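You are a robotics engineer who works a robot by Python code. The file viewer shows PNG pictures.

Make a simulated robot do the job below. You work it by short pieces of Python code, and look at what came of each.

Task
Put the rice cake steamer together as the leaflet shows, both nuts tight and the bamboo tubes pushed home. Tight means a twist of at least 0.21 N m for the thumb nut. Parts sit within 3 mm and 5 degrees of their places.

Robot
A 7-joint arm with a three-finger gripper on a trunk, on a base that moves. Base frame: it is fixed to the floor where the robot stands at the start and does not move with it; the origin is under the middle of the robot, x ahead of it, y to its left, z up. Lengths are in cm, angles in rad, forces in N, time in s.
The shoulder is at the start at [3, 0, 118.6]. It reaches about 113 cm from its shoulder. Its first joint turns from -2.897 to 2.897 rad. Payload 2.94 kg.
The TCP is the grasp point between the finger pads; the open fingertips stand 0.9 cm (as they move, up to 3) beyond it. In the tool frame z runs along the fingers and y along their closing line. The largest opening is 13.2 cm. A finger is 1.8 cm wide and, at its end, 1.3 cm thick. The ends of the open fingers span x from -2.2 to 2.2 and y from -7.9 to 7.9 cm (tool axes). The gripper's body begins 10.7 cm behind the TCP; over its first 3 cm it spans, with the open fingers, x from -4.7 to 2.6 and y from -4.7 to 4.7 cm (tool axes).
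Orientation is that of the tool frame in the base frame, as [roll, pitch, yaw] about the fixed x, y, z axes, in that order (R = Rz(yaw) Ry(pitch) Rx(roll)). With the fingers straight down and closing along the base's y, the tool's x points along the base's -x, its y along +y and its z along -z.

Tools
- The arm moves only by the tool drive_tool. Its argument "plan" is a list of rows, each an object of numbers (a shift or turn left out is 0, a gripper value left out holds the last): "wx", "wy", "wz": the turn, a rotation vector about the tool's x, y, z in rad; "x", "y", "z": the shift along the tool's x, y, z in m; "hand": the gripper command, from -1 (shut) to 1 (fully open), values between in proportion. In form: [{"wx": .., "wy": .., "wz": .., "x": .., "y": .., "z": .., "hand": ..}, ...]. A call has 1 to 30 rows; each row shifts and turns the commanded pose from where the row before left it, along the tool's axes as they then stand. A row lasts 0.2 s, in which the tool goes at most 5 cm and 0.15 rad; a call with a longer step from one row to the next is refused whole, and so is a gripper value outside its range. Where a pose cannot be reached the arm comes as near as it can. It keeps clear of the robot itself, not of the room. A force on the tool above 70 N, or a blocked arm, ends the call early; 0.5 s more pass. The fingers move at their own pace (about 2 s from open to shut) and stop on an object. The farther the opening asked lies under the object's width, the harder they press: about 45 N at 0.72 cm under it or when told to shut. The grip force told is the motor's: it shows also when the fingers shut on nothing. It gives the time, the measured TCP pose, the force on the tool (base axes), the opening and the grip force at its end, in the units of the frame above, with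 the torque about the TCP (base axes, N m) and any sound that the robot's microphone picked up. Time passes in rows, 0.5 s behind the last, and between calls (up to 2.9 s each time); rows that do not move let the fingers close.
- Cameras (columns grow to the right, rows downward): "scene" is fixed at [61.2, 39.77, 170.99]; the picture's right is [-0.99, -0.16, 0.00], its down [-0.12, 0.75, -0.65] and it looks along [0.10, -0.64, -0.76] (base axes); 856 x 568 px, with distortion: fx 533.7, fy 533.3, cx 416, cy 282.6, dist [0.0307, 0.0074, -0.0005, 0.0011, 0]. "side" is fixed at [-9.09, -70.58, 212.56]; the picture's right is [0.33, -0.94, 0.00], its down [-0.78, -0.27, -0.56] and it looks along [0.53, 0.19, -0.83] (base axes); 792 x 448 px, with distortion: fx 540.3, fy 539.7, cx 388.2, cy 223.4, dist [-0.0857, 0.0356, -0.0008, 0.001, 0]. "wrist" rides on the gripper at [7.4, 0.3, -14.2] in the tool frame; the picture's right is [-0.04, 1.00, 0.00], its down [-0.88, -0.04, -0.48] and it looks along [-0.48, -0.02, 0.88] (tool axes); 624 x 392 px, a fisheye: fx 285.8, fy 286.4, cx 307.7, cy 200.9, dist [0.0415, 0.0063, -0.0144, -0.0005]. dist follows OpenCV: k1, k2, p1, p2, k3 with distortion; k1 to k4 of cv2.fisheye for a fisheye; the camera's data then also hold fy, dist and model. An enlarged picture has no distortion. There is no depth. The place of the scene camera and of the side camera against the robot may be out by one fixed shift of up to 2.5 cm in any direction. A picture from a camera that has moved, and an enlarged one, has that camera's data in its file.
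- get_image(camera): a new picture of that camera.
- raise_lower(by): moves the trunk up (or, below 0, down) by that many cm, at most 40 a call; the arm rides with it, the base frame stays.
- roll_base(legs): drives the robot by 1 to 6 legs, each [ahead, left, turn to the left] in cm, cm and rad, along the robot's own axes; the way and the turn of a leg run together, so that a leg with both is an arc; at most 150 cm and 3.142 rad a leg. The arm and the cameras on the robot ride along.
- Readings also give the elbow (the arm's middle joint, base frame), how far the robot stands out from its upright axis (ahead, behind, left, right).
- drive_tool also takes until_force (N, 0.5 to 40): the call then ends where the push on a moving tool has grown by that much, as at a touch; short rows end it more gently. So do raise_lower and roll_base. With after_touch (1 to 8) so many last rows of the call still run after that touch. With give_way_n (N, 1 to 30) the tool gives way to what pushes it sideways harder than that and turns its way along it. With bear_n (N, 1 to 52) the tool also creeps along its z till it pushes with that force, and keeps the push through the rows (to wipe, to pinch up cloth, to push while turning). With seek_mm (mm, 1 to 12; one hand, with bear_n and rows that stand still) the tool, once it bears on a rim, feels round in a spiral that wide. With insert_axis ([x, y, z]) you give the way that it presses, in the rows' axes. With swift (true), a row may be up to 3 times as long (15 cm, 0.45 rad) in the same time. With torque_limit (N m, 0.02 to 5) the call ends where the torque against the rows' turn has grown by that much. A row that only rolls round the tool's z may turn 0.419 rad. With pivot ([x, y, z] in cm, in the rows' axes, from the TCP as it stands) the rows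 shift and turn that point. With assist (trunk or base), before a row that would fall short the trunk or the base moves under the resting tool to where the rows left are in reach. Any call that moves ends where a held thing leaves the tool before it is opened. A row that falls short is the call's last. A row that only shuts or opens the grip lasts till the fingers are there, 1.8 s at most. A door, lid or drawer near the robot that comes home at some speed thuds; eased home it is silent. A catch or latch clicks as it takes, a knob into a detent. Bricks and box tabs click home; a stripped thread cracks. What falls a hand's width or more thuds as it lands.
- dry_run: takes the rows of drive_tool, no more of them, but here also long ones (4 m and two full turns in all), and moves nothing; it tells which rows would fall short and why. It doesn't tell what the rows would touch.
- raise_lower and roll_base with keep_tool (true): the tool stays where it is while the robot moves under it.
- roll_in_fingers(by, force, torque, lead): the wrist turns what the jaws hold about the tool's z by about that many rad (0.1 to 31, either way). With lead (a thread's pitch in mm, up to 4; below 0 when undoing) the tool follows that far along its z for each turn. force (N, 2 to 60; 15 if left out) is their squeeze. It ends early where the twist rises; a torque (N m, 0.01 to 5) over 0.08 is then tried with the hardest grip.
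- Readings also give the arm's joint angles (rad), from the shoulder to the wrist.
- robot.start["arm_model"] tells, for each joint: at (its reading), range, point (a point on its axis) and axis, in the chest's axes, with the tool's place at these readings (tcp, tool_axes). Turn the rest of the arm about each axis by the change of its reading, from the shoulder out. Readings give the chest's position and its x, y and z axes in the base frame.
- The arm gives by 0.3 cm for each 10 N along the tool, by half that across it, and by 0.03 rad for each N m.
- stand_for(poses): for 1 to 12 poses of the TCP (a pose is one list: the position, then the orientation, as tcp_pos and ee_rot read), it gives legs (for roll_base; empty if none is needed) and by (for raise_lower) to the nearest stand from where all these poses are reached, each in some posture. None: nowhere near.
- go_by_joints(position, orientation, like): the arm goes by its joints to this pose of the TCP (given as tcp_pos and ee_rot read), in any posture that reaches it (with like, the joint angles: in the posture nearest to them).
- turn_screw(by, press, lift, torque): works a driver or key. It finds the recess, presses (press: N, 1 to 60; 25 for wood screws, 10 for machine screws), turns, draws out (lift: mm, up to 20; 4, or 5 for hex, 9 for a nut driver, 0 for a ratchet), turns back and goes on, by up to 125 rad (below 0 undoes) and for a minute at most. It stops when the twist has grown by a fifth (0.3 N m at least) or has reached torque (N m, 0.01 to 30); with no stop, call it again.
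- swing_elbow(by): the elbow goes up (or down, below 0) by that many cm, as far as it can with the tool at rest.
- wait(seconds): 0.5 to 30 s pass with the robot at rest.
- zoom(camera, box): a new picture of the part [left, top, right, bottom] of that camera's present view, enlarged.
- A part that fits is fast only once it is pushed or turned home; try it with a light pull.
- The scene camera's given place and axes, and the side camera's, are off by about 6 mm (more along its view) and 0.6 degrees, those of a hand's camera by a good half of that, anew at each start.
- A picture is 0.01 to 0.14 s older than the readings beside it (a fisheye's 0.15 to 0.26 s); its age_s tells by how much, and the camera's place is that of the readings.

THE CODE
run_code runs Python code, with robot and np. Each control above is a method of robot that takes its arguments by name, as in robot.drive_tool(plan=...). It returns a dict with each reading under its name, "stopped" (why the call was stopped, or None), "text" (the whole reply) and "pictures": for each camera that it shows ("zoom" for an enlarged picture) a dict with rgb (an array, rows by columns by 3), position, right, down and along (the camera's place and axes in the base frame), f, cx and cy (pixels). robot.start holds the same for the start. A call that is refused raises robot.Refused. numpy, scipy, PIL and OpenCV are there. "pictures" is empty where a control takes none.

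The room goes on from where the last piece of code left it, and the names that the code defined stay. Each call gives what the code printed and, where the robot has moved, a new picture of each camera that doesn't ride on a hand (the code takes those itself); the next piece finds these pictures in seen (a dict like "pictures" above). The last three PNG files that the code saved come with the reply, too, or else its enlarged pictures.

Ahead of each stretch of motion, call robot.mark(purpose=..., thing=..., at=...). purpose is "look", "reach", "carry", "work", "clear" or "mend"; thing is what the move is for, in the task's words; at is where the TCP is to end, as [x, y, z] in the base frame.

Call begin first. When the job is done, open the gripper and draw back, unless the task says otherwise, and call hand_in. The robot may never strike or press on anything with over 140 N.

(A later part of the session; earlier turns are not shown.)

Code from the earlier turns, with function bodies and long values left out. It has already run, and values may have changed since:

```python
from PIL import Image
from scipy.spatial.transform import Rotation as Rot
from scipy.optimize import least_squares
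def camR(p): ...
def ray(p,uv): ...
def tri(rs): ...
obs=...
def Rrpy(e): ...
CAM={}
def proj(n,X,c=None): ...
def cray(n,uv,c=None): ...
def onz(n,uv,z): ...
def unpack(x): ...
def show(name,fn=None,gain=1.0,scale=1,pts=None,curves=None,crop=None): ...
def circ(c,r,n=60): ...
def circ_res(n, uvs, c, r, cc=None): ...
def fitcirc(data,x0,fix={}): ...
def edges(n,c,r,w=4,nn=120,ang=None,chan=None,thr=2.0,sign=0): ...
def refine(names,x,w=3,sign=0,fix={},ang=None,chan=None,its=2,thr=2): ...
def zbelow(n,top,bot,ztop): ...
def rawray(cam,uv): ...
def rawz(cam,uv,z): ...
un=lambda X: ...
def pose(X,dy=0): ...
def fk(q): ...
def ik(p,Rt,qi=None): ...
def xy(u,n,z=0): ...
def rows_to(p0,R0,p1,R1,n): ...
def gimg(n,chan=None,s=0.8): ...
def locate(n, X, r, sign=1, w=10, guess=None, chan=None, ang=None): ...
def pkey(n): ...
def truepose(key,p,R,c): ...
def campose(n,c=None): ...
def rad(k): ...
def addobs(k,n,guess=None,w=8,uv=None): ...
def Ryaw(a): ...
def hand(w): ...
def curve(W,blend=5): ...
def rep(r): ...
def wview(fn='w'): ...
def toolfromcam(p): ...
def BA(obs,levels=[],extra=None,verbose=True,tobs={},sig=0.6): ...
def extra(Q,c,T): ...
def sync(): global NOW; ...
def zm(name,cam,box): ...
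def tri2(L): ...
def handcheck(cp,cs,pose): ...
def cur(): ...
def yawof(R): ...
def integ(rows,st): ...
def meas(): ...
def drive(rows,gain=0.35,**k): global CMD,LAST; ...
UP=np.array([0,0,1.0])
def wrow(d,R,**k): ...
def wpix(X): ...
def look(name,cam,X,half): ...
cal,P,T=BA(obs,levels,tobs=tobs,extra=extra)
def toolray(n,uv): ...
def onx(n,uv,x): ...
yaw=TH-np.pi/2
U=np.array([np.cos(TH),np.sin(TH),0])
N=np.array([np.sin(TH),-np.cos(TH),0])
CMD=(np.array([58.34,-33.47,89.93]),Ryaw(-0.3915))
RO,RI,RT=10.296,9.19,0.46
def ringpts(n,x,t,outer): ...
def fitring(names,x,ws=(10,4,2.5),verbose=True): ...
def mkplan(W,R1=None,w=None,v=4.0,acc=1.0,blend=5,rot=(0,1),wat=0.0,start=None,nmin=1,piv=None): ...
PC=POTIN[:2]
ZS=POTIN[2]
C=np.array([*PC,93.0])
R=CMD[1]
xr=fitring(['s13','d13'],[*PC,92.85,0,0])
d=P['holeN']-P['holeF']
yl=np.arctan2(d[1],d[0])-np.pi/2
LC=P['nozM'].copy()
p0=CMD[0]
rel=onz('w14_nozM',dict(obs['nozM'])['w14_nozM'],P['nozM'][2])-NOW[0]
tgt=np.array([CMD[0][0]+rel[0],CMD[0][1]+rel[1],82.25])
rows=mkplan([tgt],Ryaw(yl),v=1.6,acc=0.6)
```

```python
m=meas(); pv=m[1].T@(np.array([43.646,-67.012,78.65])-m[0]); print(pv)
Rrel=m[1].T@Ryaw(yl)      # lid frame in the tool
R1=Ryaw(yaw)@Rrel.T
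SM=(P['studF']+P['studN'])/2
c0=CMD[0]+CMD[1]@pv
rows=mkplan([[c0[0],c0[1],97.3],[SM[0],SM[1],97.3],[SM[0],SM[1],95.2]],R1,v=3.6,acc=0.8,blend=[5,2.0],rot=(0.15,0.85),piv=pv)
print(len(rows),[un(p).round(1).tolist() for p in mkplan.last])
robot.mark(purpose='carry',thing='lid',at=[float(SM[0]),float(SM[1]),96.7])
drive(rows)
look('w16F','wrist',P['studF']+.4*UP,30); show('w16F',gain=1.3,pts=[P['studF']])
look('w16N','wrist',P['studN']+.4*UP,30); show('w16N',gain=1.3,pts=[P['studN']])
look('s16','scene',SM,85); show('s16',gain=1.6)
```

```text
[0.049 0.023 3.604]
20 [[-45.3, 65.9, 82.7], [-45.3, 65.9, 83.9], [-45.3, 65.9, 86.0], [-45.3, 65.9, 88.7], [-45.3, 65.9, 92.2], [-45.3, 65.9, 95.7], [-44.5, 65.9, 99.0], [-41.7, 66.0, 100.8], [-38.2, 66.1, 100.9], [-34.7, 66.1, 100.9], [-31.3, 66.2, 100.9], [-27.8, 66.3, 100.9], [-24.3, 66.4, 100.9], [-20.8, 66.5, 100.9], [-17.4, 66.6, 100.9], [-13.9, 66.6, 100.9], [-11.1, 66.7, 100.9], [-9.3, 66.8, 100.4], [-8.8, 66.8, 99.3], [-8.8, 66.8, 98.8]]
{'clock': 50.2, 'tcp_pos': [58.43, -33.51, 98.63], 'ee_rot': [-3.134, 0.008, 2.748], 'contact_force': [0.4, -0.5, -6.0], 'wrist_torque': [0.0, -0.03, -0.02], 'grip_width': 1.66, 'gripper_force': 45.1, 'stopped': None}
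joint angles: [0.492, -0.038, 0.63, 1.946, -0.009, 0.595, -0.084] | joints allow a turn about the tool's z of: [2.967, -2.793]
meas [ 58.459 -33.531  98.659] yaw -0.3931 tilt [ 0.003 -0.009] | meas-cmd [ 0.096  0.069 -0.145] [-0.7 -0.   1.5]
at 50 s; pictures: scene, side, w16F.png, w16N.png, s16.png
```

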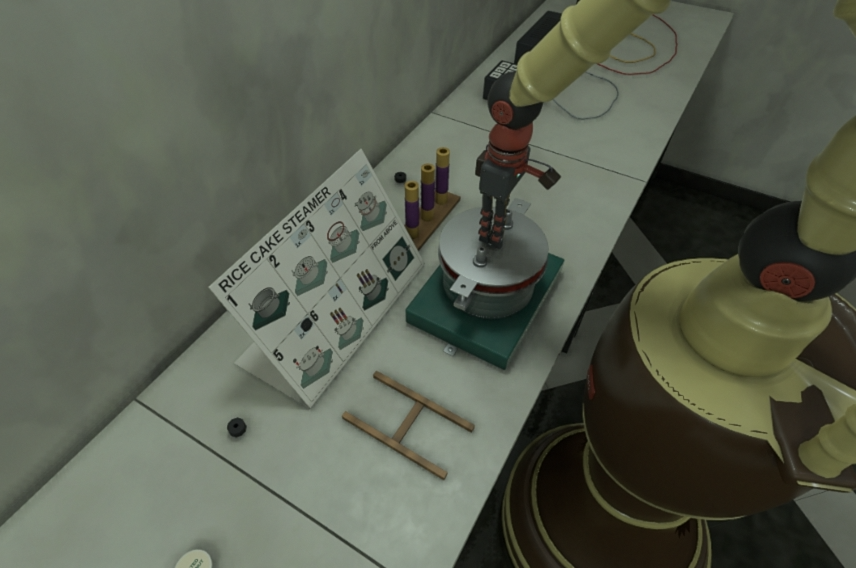

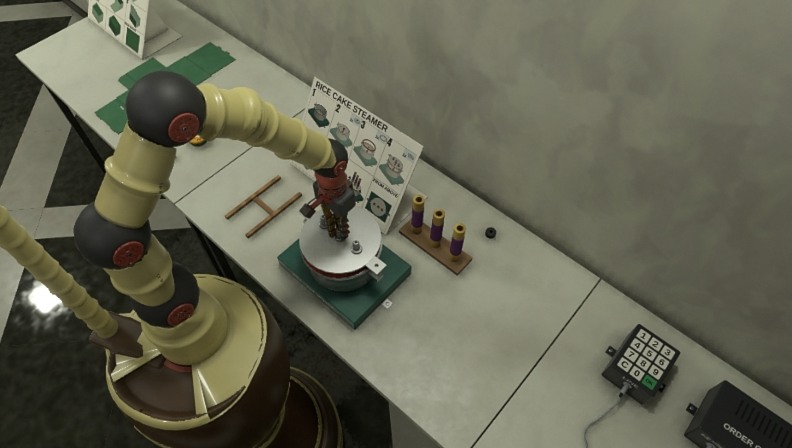

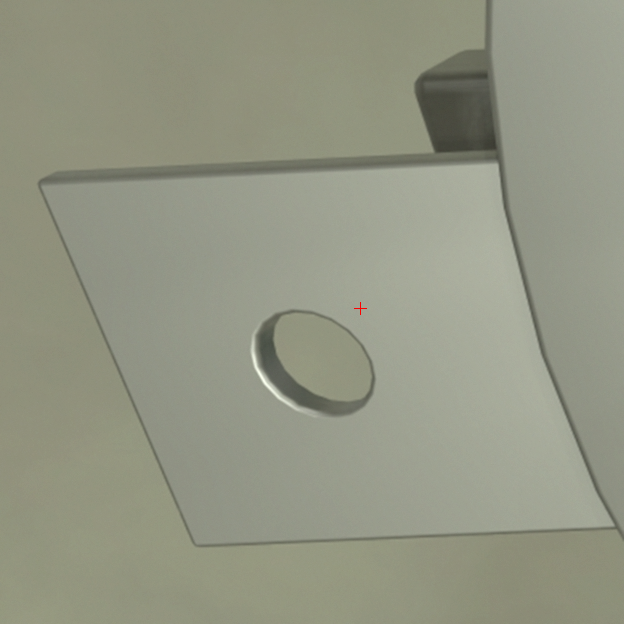

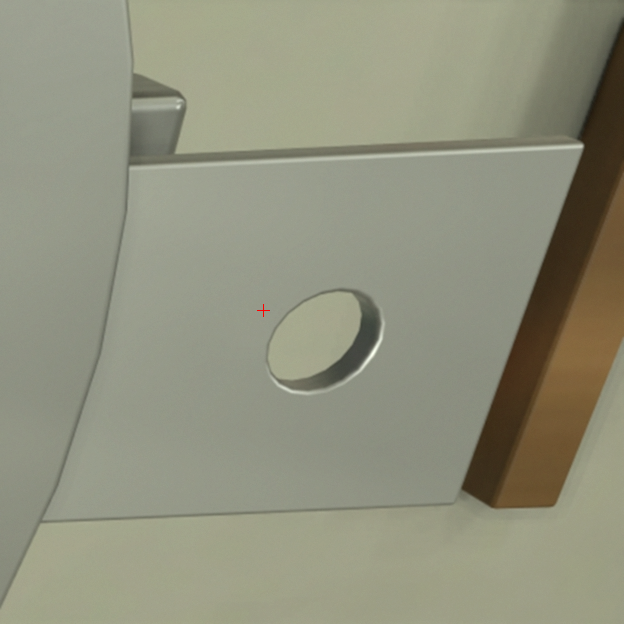

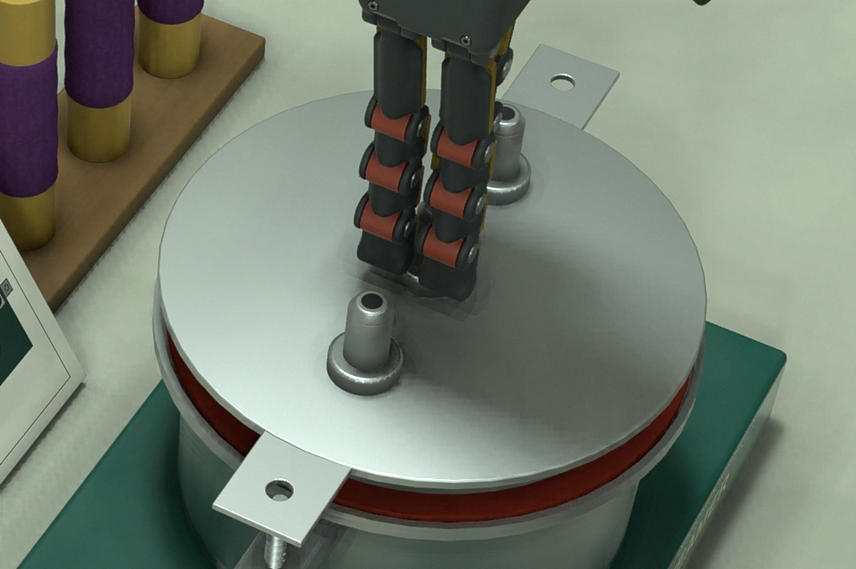

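```python
HH={}
for k,kk in (('studF','F'),('studN','N')):
    X=P[k]+0.8*UP
    look('s16'+kk,'scene',X,36); look('d16'+kk,'side',X,33)
    L=[]
    for n in ('s16'+kk,'d16'+kk):
        uv,s=locate(n,X,0.5,0,14); L.append((n,uv)); print(n,uv,s)
    HH[k],e=tri2(L)
    S_,e2=tri2([o for o in obs[k] if CAM[o[0]][0]!='wrist'])
    print(k,HH[k],e,'stud',S_,e2,'diff',un(HH[k]-S_))
for n,k,uv in (('w16F','studF',(313,363)),('w16N','studN',(325,341))): print(k,'wrist',un(onz(n,uv,HH[k][2])-P[k]))
ims=[]
for n,k in (('s16F','studF'),('s16N','studN'),('d16F','studF'),('d16N','studN')):
    show(n,gain=1.4,curves=[circ(HH[k],.5,16)]); im=np.array(Image.open(n+'.png')); h,w_=im.shape[:2]; ims.append(im[h//2-150:h//2+150,w_//2-200:w_//2+200])
Image.fromarray(np.vstack([np.hstack(ims[:2]),np.hstack(ims[2:])])).save('m1.png')
import os
for n in ('s16F','s16N','d16F','d16N'): os.remove(n+'.png')
```

```text
s16F [425.915 289.217] 2.68660638862552
d16F [400.75  221.936] 5.574125452106821
studF [ 53.665 -45.16   95.066] [0.01 0.01] stud [ 53.542 -45.189  94.323] [0.02 0.02 0.01] diff [0.073 0.103 0.743]
s16N [418.079 289.382] 4.306888291709921
d16N [409.896 213.993] 0.8717824940851719
studN [ 63.382 -22.061  94.92 ] [0.2 0.2] stud [ 63.162 -21.983  94.256] [0.02 0.04 0.02 0.03] diff [0.012 0.234 0.664]
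studF wrist [-0.086  0.212  0.763]
studN wrist [0.24  0.094 0.631]
at 50 s; pictures: m1.png
```

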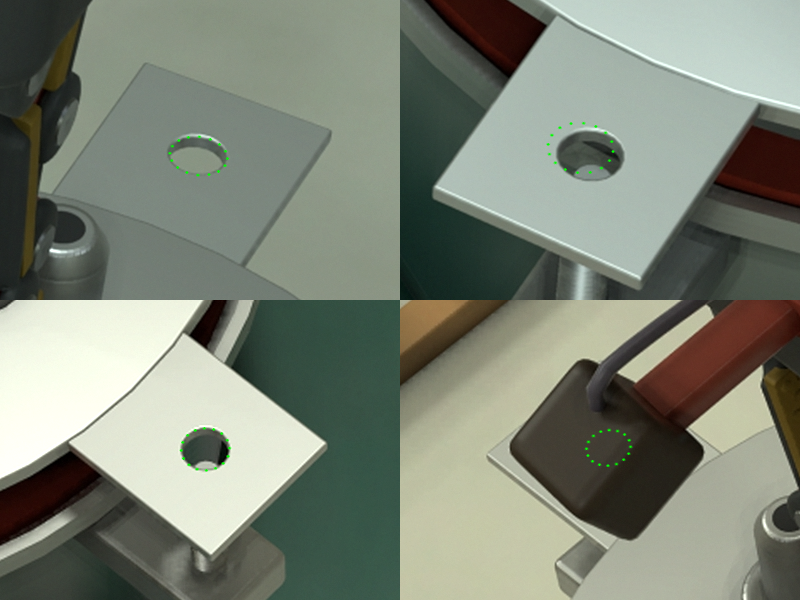

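```python
look('d16','side',SM+2*UP,60)
LP={'hF':[0,-12.595,0],'hN':[0,12.595,0],'nF':[0,-5.8,3.665],'nN':[0,5.8,3.665]}
O=[('hF','s16F',(426,287)),('hF','d16F',(401,223)),('hN','s16N',(418,288.5))]
Rl=Rot.from_euler('z',yaw).as_matrix(); c=np.array([58.45,-33.55,95.05])
for k,n in (('nN','s16'),('nF','d16')):
    uv,s=locate(n,c+Rl@LP[k],0.38,1,8); O.append((k,n,tuple(uv))); print(k,uv,s)
def lidR(x): return Rot.from_rotvec([x[3],x[4],0]).as_matrix()@Rot.from_euler('z',x[5]).as_matrix()
f=lambda x: np.concatenate([proj(n,x[:3]+lidR(x)@LP[k])-uv for k,n,uv in O])
s=least_squares(f,[*c,0,0,yaw]); x=s.x; print(x,s.fun.round(1))
SF=tri2([o for o in obs['studF'] if CAM[o[0]][0]!='wrist'])[0]; SN=tri2([o for o in obs['studN'] if CAM[o[0]][0]!='wrist'])[0]
print('F',un(x[:3]+lidR(x)@LP['hF']-SF),'N',un(x[:3]+lidR(x)@LP['hN']-SN))
print('F',un(x[:3]+lidR(x)@LP['hF']-P['studF']),'N',un(x[:3]+lidR(x)@LP['hN']-P['studN']))
for zz in (95.05,95.2,95.3):
    a=onz('w16F',(313,363),zz); b=onz('w16N',(325,341),zz); print(zz,un(a-P['studF']),un(b-P['studN']),np.linalg.norm(a-b))
print('hole dia',np.linalg.norm(onz('s16N',(385,288),95.05)-onz('s16N',(452,290),95.05)))
show('d16',gain=1.2,pts=[x[:3]+lidR(x)@LP[k] for k in LP])
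```

```text
nN [371.454 300.861] 4.232373907847909
nF [501.03  269.314] 5.790672756720769
[ 58.437 -33.526  95.05   -0.001   0.006  -0.389] [ 0.9  0.7  0.6 -1.3  0.1 -0.2 -0.1  0.6  0.5  0.4]
F [0.053 0.101 0.769] N [0.123 0.009 0.752]
F [0.085 0.096 0.788] N [0.105 0.035 0.72 ]
95.05 [-0.097  0.219  0.747] [0.146 0.042 0.761] 25.413896201590163
95.2 [0.01  0.157 0.897] [ 0.038 -0.019  0.911] 25.198563016963547
95.3 [0.082 0.116 0.997] [-0.034 -0.059  1.011] 25.055007560545814
hole dia 1.0251566389456064
at 50 s; pictures: d16.png
```

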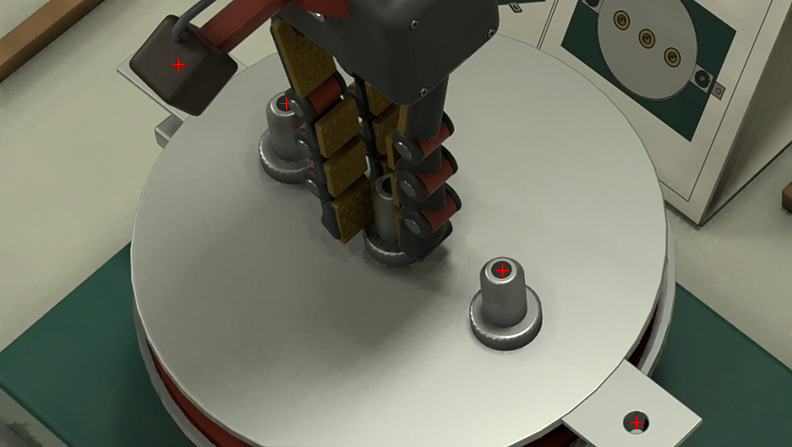

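```python
R=CMD[1]; wv=R.T@np.array([0,0,-0.003])
rows=[wrow(-0.085*U-0.06*N-0.1*UP,R,wx=float(wv[0]),wy=float(wv[1]),wz=float(wv[2]))]+[wrow([0,0,-0.15],R)]*5+[wrow([0,0,-0.25],R)]*3+[wrow([0,0,-0.12],R)]*7
robot.mark(purpose='carry',thing='lid',at=[58.35,-33.6,96.7])
drive(rows,until_force=8)
look('w17F','wrist',P['studF']-.6*UP,30); show('w17F',gain=1.3)
look('w17N','wrist',P['studN']-.6*UP,30); show('w17N',gain=1.3)
look('s17','scene',SM,85); show('s17',gain=1.6)
```

```text
{'clock': 54.0, 'tcp_pos': [58.33, -33.59, 96.71], 'ee_rot': [-3.138, 0.011, 2.744], 'contact_force': [1.7, 0.7, -3.3], 'wrist_torque': [0.11, -0.04, -0.01], 'grip_width': 1.61, 'gripper_force': 45.5, 'stopped': "stopped in row 16: the force on the tool changed by as much as was asked; the commanded pose now lies on the row's line, as far along as the tool got"}
joint angles: [0.499, -0.014, 0.653, 1.939, -0.003, 0.553, -0.094] | joints allow a turn about the tool's z of: [2.967, -2.793]
meas [ 58.348 -33.587  96.682] yaw -0.3961 tilt [ 0.006 -0.006] | meas-cmd [0.039 0.045 0.368] [ 2.  -2.3  1. ]
at 54 s; pictures: scene, side, w17F.png, w17N.png, s17.png
```

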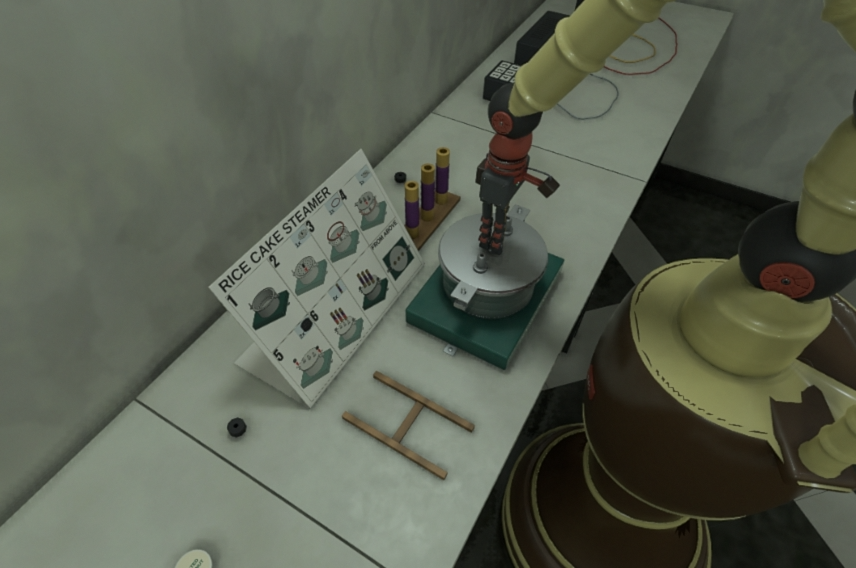

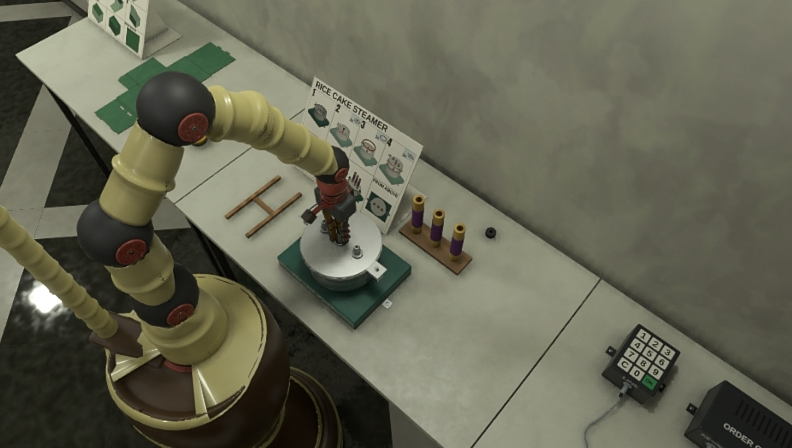

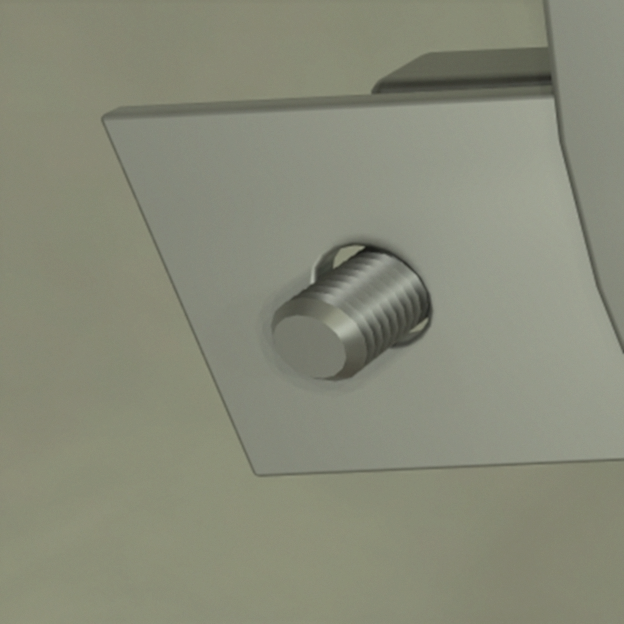

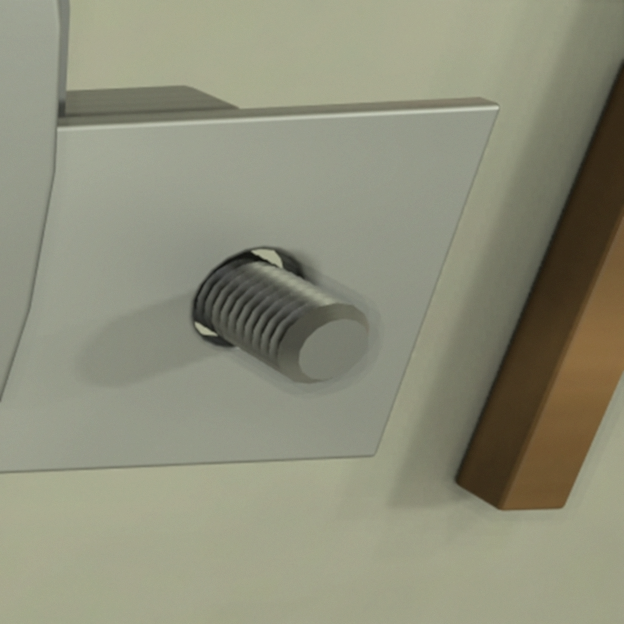

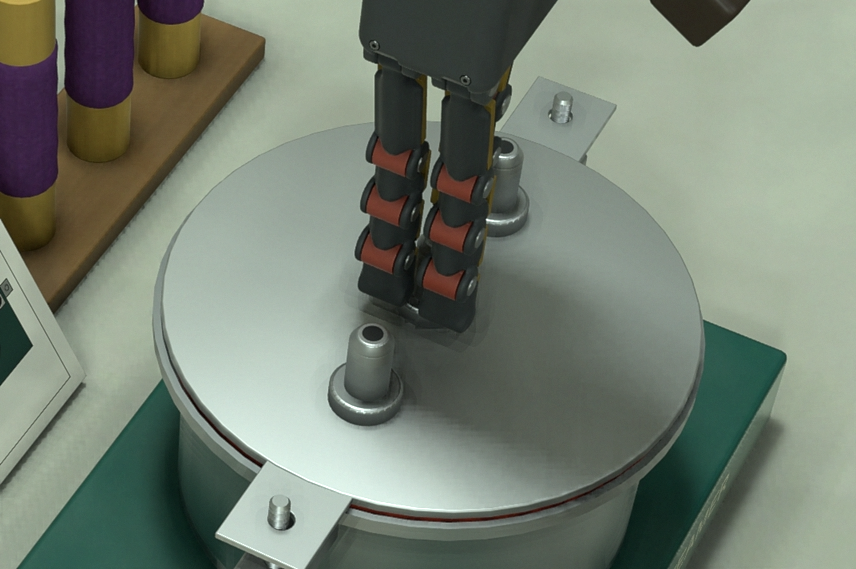

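```python
addobs('studF','w17F',uv=(309,347)); addobs('studN','w17N',uv=(333,349))
LF={}
for nm,a,b in [('TL',(209,287),(315,77)),('TR',(362,149),(423,146)),('BL',(310,407),(291,164))]:
    LF[nm]=tri([rawray('scene',a),rawray('side',b)])[0]
LF['BR']=LF['BL']+LF['TR']-LF['TL']; LF['FL']=rawz('scene',(234,363),78.4); LF['FR']=LF['FL']+LF['TR']-LF['TL']
print({k:un(v).round(1).tolist() for k,v in LF.items()})
g=np.linspace(0,1,30)
LEAF=np.array([LF['TL']+a*(LF['TR']-LF['TL'])+b*(LF[k]-LF['TL']) for k in ('BL','FL') for a in g for b in g])
def tubepts(keys): return np.array([P[k]+[1.5*np.cos(a),1.5*np.sin(a),-h] for k in keys for a in np.arange(0,6.28,.6) for h in np.arange(0,15,1)])
def clearance(rows,pts,w=4.5,st=None,held=None):
    boxes=[((-2.3,-w/2-2.3,-7),(2.3,w/2+2.3,2.6)),((-4.8,-4.8,-20),(2.7,4.8,-7)),((-5.5,-5.5,-33),(5.5,5.5,-20)),((2.7,-2,-19),(11,2.6,-13))]+([held] if held else [])
    st=st or cur(); best=(99,)
    for i in range(len(rows)):
        for fr in (0.5,1):
            p,R=integ(rows[:i]+[{k:v*fr for k,v in rows[i].items()}],st); q=(pts-p)@R
            for j,(lo,hi) in enumerate(boxes):
                d=np.linalg.norm(np.maximum(0,np.maximum(np.array(lo)-q,q-np.array(hi))),axis=1).min()
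                if d<best[0]: best=(round(float(d),1),i,j)
    return best
CMD=(np.array([58.33,-33.6,96.68]),CMD[1])
robot.mark(purpose='clear',thing='lid',at=[58.3,-33.6,102.0])
drive([{'hand':hand(2.7)}])
ynN=np.radians(-8.3); NN=P['nutN']; p0=CMD[0]; uN=un(NN)
rows=mkplan([[p0[0],p0[1],102.5],xy(uN[0]-1,78,101),[NN[0],NN[1],91],[NN[0],NN[1],85.5]],Ryaw(ynN),w=4.4,wat=0.12,v=4.4,acc=1.0,blend=[3.5,12,4],rot=(0.1,0.8))
print(len(rows),[un(p).round(1).tolist() for p in mkplan.last]); cl=clearance(rows,LEAF); print(cl, robot.dry_run(plan=rows)['text'])
assert cl[0]>3
robot.mark(purpose='reach',thing='thumb nut',at=[float(NN[0]),float(NN[1]),81.4])
drive(rows)
look('w18','wrist',NN,55); show('w18',gain=1.6,pts=[NN])
look('s18','scene',NN+3*UP,50); show('s18',gain=1.6,pts=[NN])
```

```text
{'TL': [31.9, 98.1, 104.7], 'TR': [-9.8, 97.7, 105.0], 'BL': [31.8, 83.2, 78.2], 'BR': [-10.0, 82.9, 78.5], 'FL': [32.0, 102.2, 78.4], 'FR': [-9.8, 101.9, 78.7]}
{'clock': 55.0, 'tcp_pos': [58.32, -33.59, 96.7], 'ee_rot': [-3.135, 0.009, 2.744], 'contact_force': [0.6, 0.0, -0.5], 'wrist_torque': [-0.01, 0.0, -0.03], 'grip_width': 2.73, 'gripper_force': 0.1, 'stopped': None}
mean force: [0.01, 0.19, -0.66] | joint angles: [0.497, -0.014, 0.653, 1.941, -0.009, 0.55, -0.087] | joints allow a turn about the tool's z of: [2.967, -2.793]
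meas [ 58.318 -33.655  96.645] yaw -0.3972 tilt [ 0.005 -0.009] | meas-cmd [-0.012 -0.055 -0.035] [-2.5  0.2 -1.1]
22 [[-8.8, 66.7, 97.2], [-8.8, 66.7, 98.8], [-8.3, 66.9, 101.2], [-5.4, 67.5, 102.4], [-1.3, 68.4, 102.3], [2.8, 69.4, 102.1], [6.9, 70.3, 102.0], [11.0, 71.2, 101.9], [15.1, 72.1, 101.8], [19.2, 73.1, 101.7], [23.3, 74.0, 101.5], [27.3, 74.9, 101.4], [31.4, 75.9, 101.2], [35.3, 77.3, 100.7], [38.7, 79.5, 99.6], [40.9, 82.4, 97.7], [41.6, 85.8, 95.3], [41.8, 89.1, 92.8], [41.9, 91.1, 90.0], [42.0, 91.6, 87.6], [42.0, 91.6, 86.1], [42.0, 91.6, 85.5]]
(4.9, 21, 1) every row is in reach
{'clock': 60.6, 'tcp_pos': [100.51, 3.52, 85.41], 'ee_rot': [3.141, 0.001, 2.994], 'contact_force': [0.6, -0.1, -0.2], 'wrist_torque': [0.01, 0.01, 0.0], 'grip_width': 4.44, 'gripper_force': 0.2, 'stopped': None}
joint angles: [-0.206, 1.105, 0.243, 0.737, -0.002, 1.051, 0.36] | joints allow a turn about the tool's z of: [2.618, -3.316]
meas [100.55    3.502  85.361] yaw -0.1476 tilt [-0.     0.001] | meas-cmd [-0.179 -0.314 -0.139] [ 0.5  0.  -2.8]
at 61 s; pictures: scene, side, w18.png, s18.png
```

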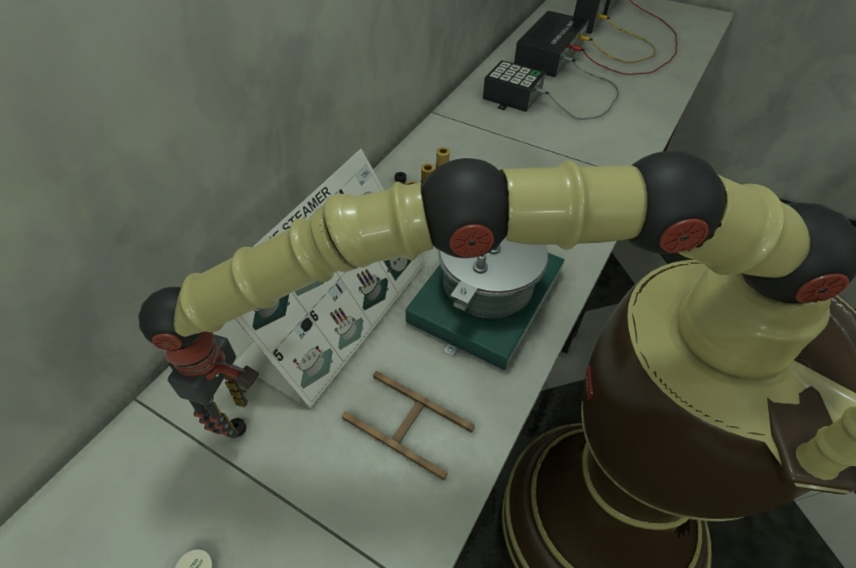

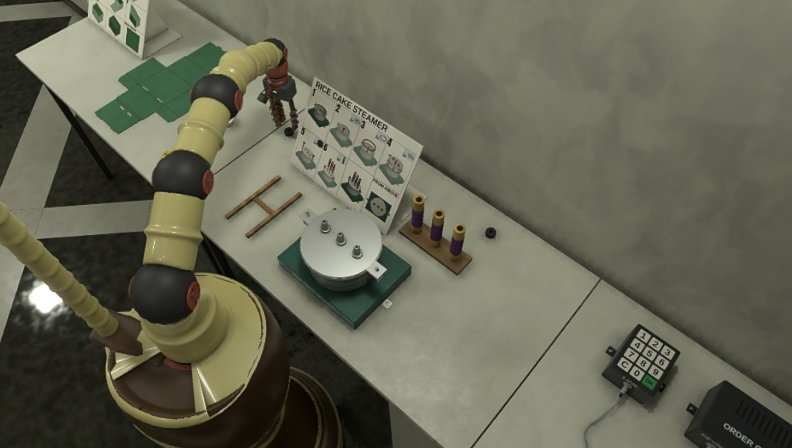

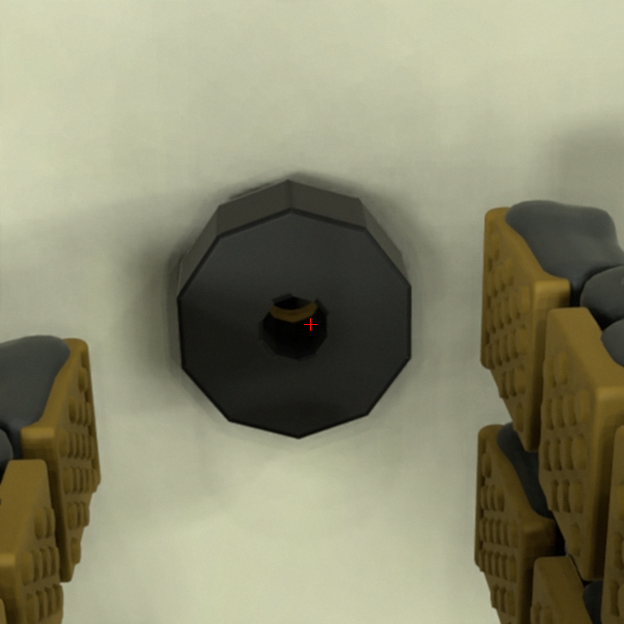

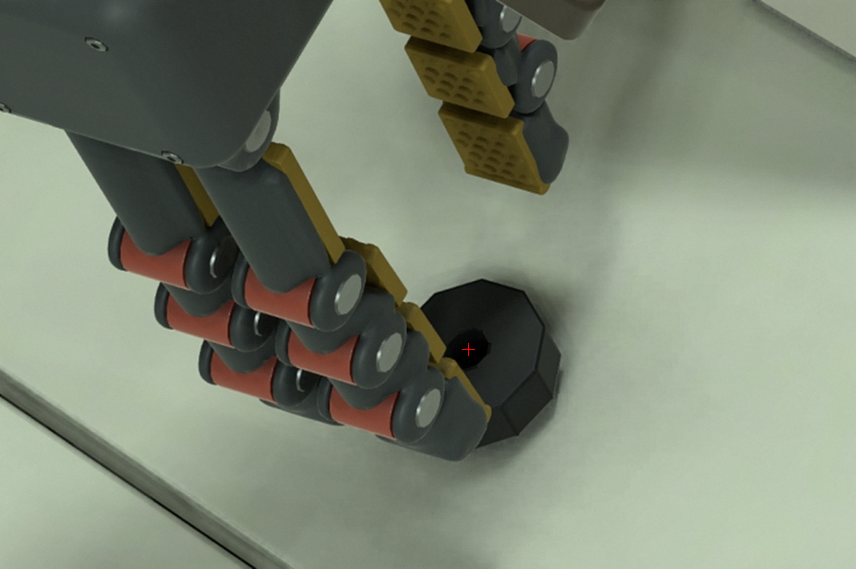

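```python
def fitnut(n,UV,r=None,z=None):
    # regular level decagon from its top corners, in the tool frame of that picture
    UV=np.array(UV,float); Q=np.array([onz(n,u,z) for u in UV]); c=Q.mean(0); a=np.arctan2(Q[:,1]-c[1],Q[:,0]-c[0])
    a0=np.angle(np.exp(10j*a).mean())/10; k=np.round((a-a0)/(np.pi/5))
    def f(x):
        rr=r if r else x[2]; zz=x[2] if r else z; t=x[3]+k*np.pi/5
        return (proj(n,np.stack([x[0]+rr*np.cos(t),x[1]+rr*np.sin(t),zz+0*t],1))-UV).ravel()
    s=least_squares(f,[c[0],c[1],z if r else 1.6,a0]); return s.x,np.abs(s.fun).max()
UV=[(292,210),(364,228),(411,288),(411,358),(369,414),(299,437),(227,421),(181,368),(178,298),(218,234)]
x,e=fitnut('w18',UV,z=80.16); print(x,np.degrees(x[3]),e,NOW[0]); rel=np.array([x[0],x[1],80.16])-NOW[0]; print(rel)
print(fitnut('w18',UV,r=1.6,z=80.16))
addobs('nutN','w18',uv=proj('w18',np.array([x[0],x[1],80.16])))
tgt=CMD[0]+np.array([rel[0],rel[1],0]); tgt[2]=81.42+(CMD[0][2]-meas()[0][2])
rows=mkplan([tgt],Ryaw(ynN),v=1.5,acc=0.6); print(len(rows),tgt)
robot.mark(purpose='reach',thing='thumb nut',at=tgt.round(2).tolist())
drive(rows+[{'x':0.0},{'hand':hand(2.45)}])
look('w19','wrist',NN,55); show('w19',gain=1.6,pts=[NOW[0]+NOW[1]@[0,0,1.26]])
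look('d19','side',NN+2*UP,33); show('d19',gain=1.6)
```

```text
[100.741   3.614   1.599  -0.144] -8.261847287011825 1.7217548000369334 [100.59    3.485  85.311]
[ 0.151  0.129 -5.151]
(array([100.746,   3.614,  80.146,  -0.144]), np.float64(1.7217548179680762))
5 [100.818   3.836  81.511]
{'clock': 63.1, 'tcp_pos': [100.84, 3.77, 81.29], 'ee_rot': [-3.135, -0.002, 2.995], 'contact_force': [0.2, -0.8, 0.4], 'wrist_torque': [0.02, 0.0, 0.05], 'grip_width': 2.96, 'gripper_force': 25.4, 'stopped': None}
mean force: [-0.07, 0.02, 0.03] | joint angles: [-0.208, 1.19, 0.23, 0.681, -0.003, 1.037, 0.361] | joints allow a turn about the tool's z of: [2.618, -3.316]
meas [100.952   3.789  81.28 ] yaw -0.1458 tilt [-0.003 -0.004] | meas-cmd [ 0.134 -0.047 -0.231] [-4.1  3.1 -1. ]
at 63 s; pictures: scene, side, w19.png, d19.png
```

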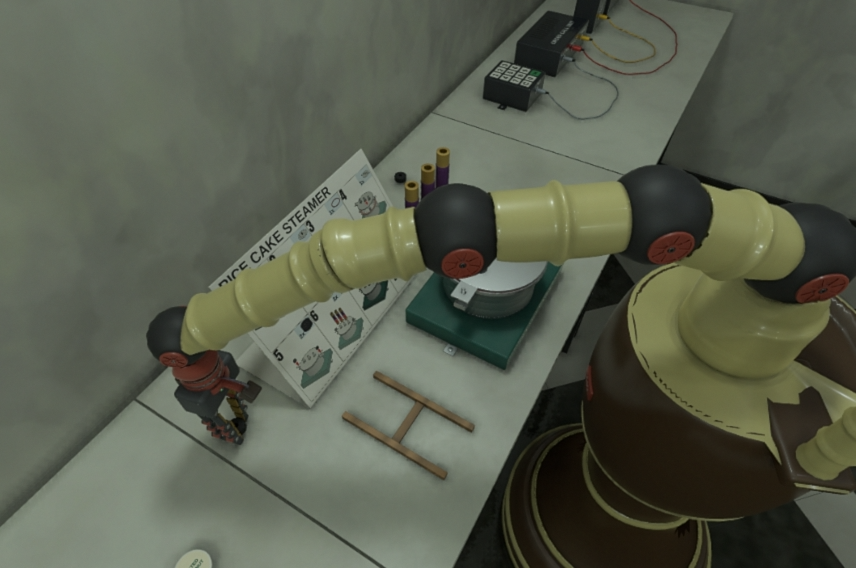

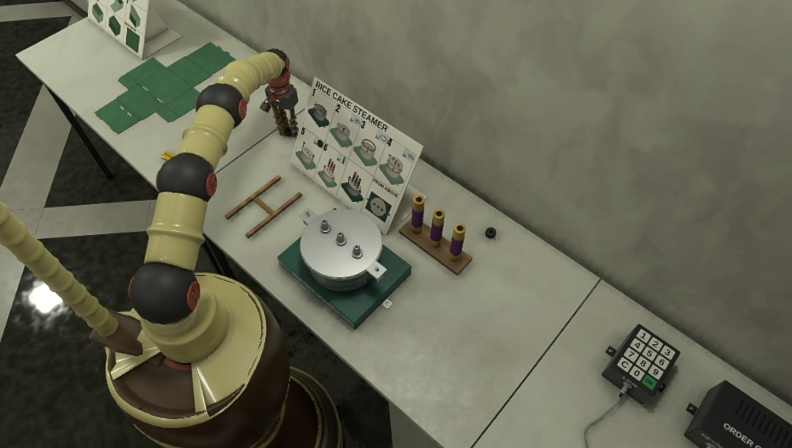

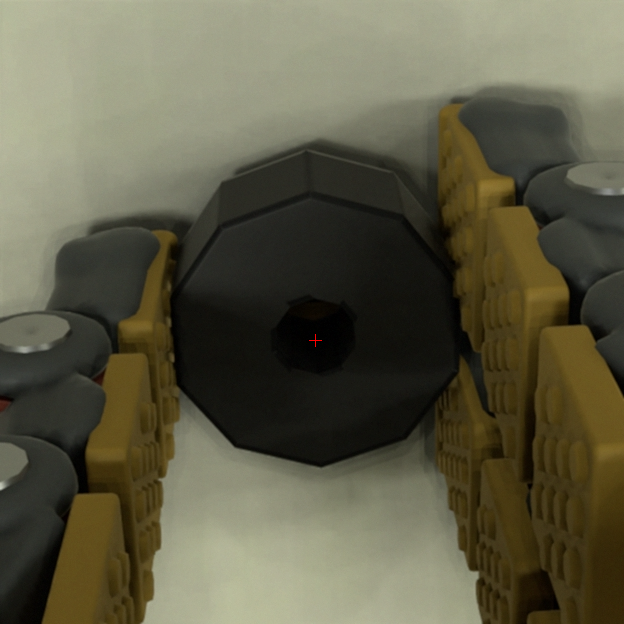

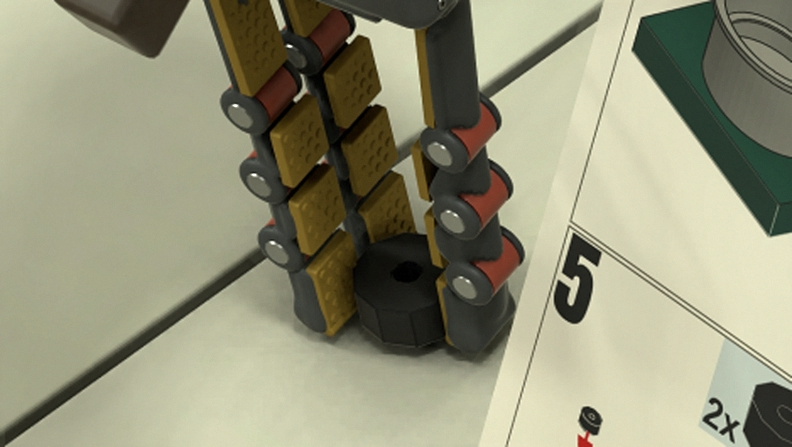

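```python
def nutintool(n,UV):
    x,e=fitnut(n,UV,r=1.6,z=CAM[n][1][0][2]-1.2); p,R=truepose(pkey(n),*CAM[n][1],cal); return R.T@(x[:3]-p),e
nt,e=nutintool('w19',[(310,195),(399,219),(457,290),(459,372),(407,440),(322,467),(236,447),(177,383),(173,302),(222,226)]); print(nt,e)
p0=CMD[0]; SN=P['studN']
rows=mkplan([[p0[0],p0[1],89],xy(40,75,99.5),[SN[0],SN[1],101.0]],Ryaw(ynN),v=4.4,acc=1.0,blend=[5,10])
print(len(rows),[un(p).round(1).tolist() for p in mkplan.last]); cl=clearance(rows,LEAF,w=3); print(cl); assert cl[0]>3
robot.mark(purpose='carry',thing='thumb nut',at=[float(SN[0]),float(SN[1]),97.3])
drive(rows)
look('w20','wrist',SN+2.5*UP,55); show('w20',gain=1.5,pts=[SN])
look('d20','side',SN+3*UP,33); show('d20',gain=1.5,pts=[SN])
look('s20','scene',SN+3*UP,45); show('s20',gain=1.6,pts=[SN])
```

```text
[0.033 0.015 1.254] 3.3585758808353603
19 [[42.0, 91.8, 82.0], [42.0, 91.8, 83.5], [42.0, 91.6, 85.9], [41.9, 90.3, 89.0], [41.5, 87.3, 91.8], [41.1, 83.8, 94.0], [40.3, 80.4, 96.1], [38.4, 77.2, 97.9], [35.4, 74.7, 99.2], [31.6, 73.1, 99.8], [27.6, 72.2, 100.0], [23.6, 71.3, 100.2], [19.6, 70.3, 100.3], [15.5, 69.4, 100.5], [11.5, 68.5, 100.7], [8.2, 67.7, 100.8], [5.8, 67.2, 100.9], [4.4, 66.9, 101.0], [3.8, 66.7, 101.0]]
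(4.9, 1, 1)
{'clock': 67.8, 'tcp_pos': [63.12, -21.83, 100.93], 'ee_rot': [-3.135, -0.004, 2.995], 'contact_force': [-0.1, -0.1, -0.2], 'wrist_torque': [0.03, -0.02, 0.04], 'grip_width': 2.96, 'gripper_force': 25.2, 'stopped': None}
joint angles: [0.199, -0.065, 0.613, 1.922, -0.007, 0.67, -0.042] | joints allow a turn about the tool's z of: [2.967, -2.967]
meas [ 63.171 -21.911 100.969] yaw -0.1464 tilt [-0.004 -0.005] | meas-cmd [ 0.026  0.045 -0.031] [-5.1  4.4 -1.6]
at 68 s; pictures: scene, side, w20.png, d20.png, s20.png
```

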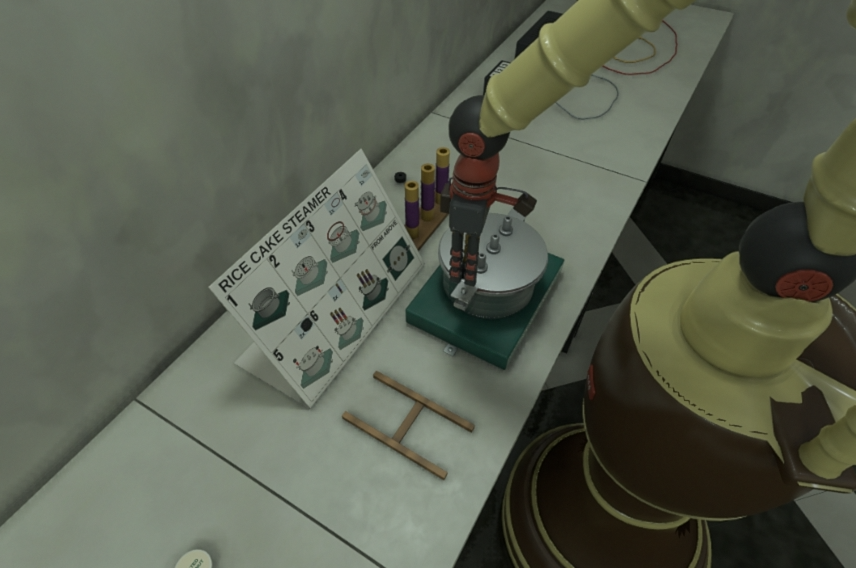

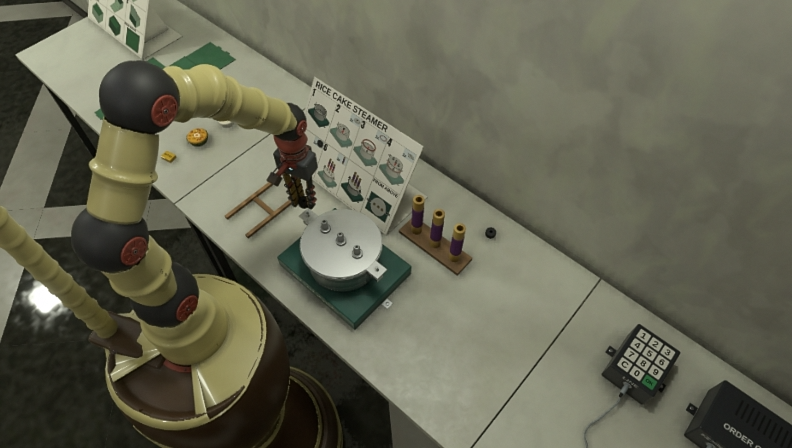

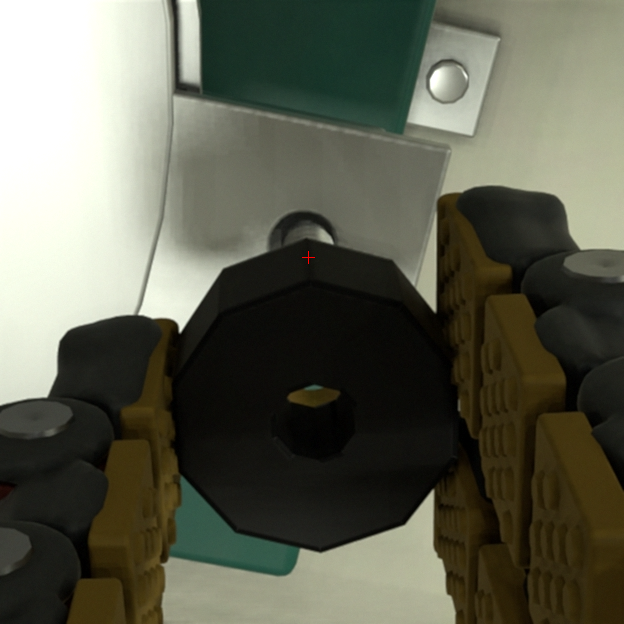

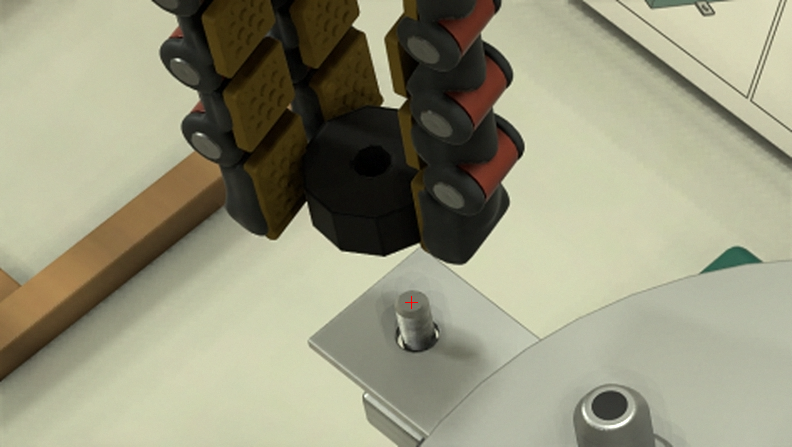

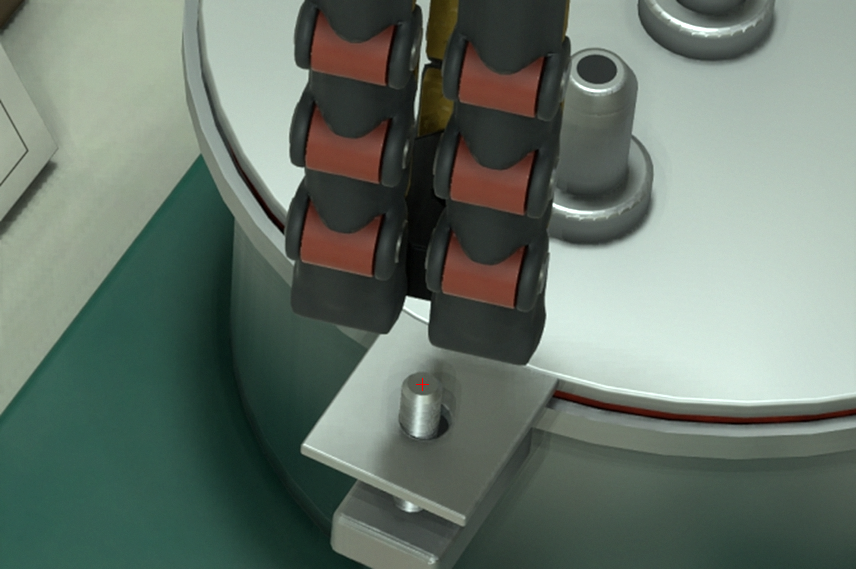

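```python
def handpose(name_s,name_d,caps,w):
    pass
look('s20b','scene',NOW[0]+12*UP,60)
m=meas(); L=[]
for k in ('sc1','sc2','sc3','sc4'): print(k,proj('s20b',m[0]+m[1]@T[k]).round(1))
nt,e=nutintool('w20',[(310,282),(399,306),(457,375),(459,457),(406,524),(321,551),(236,531),(177,468),(173,388),(221,313)]); print(nt,e)
nw=m[0]+m[1]@nt; print('by readings',nw-SN)
print('side',onz('d20',(372,161),nw[2])-onz('d20',(412,301),SN[2]), onz('d20',(412,301),SN[2])-SN)
uv,s=locate('w20',[SN[0],SN[1],93.1],0.5,0,10,ang=np.arange(110,240,8)); print(uv,onz('w20',uv,93.1)-SN, NOW[0]+NOW[1]@nt-SN)
show('s20b',gain=1.6,pts=[m[0]+m[1]@T[k] for k in ('sc1','sc2','sc3','sc4')])
```

```text
sc1 [311.3 256. ]
sc2 [475.3 288.2]
sc3 [302.7 397.7]
sc4 [460.2 429.5]
[0.071 0.015 1.189] 2.5060258353009885
by readings [-0.047  0.064  5.491]
side [-0.164  0.141  5.491] [ 0.045 -0.016  0.   ]
[305.07  241.769] [ 0.164 -0.048 -1.189] [ 0.004 -0.016  5.53 ]
at 68 s; pictures: s20b.png
```

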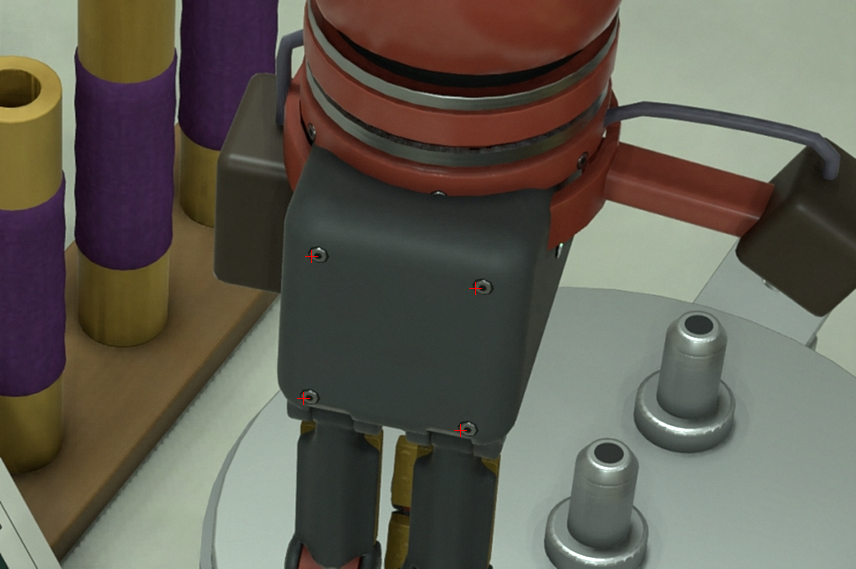

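```python
tgt=CMD[0]+np.array([0.19,-0.09,-3.1])
rows=mkplan([CMD[0]+np.array([0.19,-0.09,-1.5]),tgt],Ryaw(ynN),v=0.5,acc=0.9,blend=0.7)
Rz=Ryaw(ynN); rows+=[wrow([0,0,-0.12],Rz)]*10
robot.mark(purpose='carry',thing='thumb nut',at=[float(SN[0]),float(SN[1]),97.2])
drive(rows,until_force=3)
look('w21','wrist',SN+1.5*UP,55); show('w21',gain=1.8,pts=[SN])
look('d21','side',SN+2*UP,33); show('d21',gain=1.5,pts=[SN+1.7*UP])
m=meas(); look('s21','scene',SN+10*UP,70); show('s21',gain=1.6,pts=[m[0]+m[1]@T[k] for k in ('sc1','sc2','sc3','sc4')])
for k in ('sc1','sc2','sc3','sc4'): print(k,proj('s21',m[0]+m[1]@T[k]).round(1))
```

```text
{'clock': 71.5, 'tcp_pos': [63.3, -22.0, 97.24], 'ee_rot': [-3.137, -0.002, 2.995], 'contact_force': [-0.7, 2.1, 1.8], 'wrist_torque': [0.05, -0.02, 0.02], 'grip_width': 2.96, 'gripper_force': 25.0, 'stopped': "stopped in row 16: the force on the tool changed by as much as was asked; the commanded pose now lies on the row's line, as far along as the tool got"}
joint angles: [0.204, -0.009, 0.656, 1.904, -0.003, 0.588, -0.049] | joints allow a turn about the tool's z of: [2.967, -2.967]
meas [ 63.325 -22.045  97.263] yaw -0.1465 tilt [-0.003 -0.002] | meas-cmd [-0.019 -0.015  0.574] [-2.4  3.  -1.7]
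sc1 [334.7 131.8]
sc2 [469.9 159.4]
sc3 [327.8 245.2]
sc4 [457.8 272.5]
at 71 s; pictures: scene, side, w21.png, d21.png, s21.png
```

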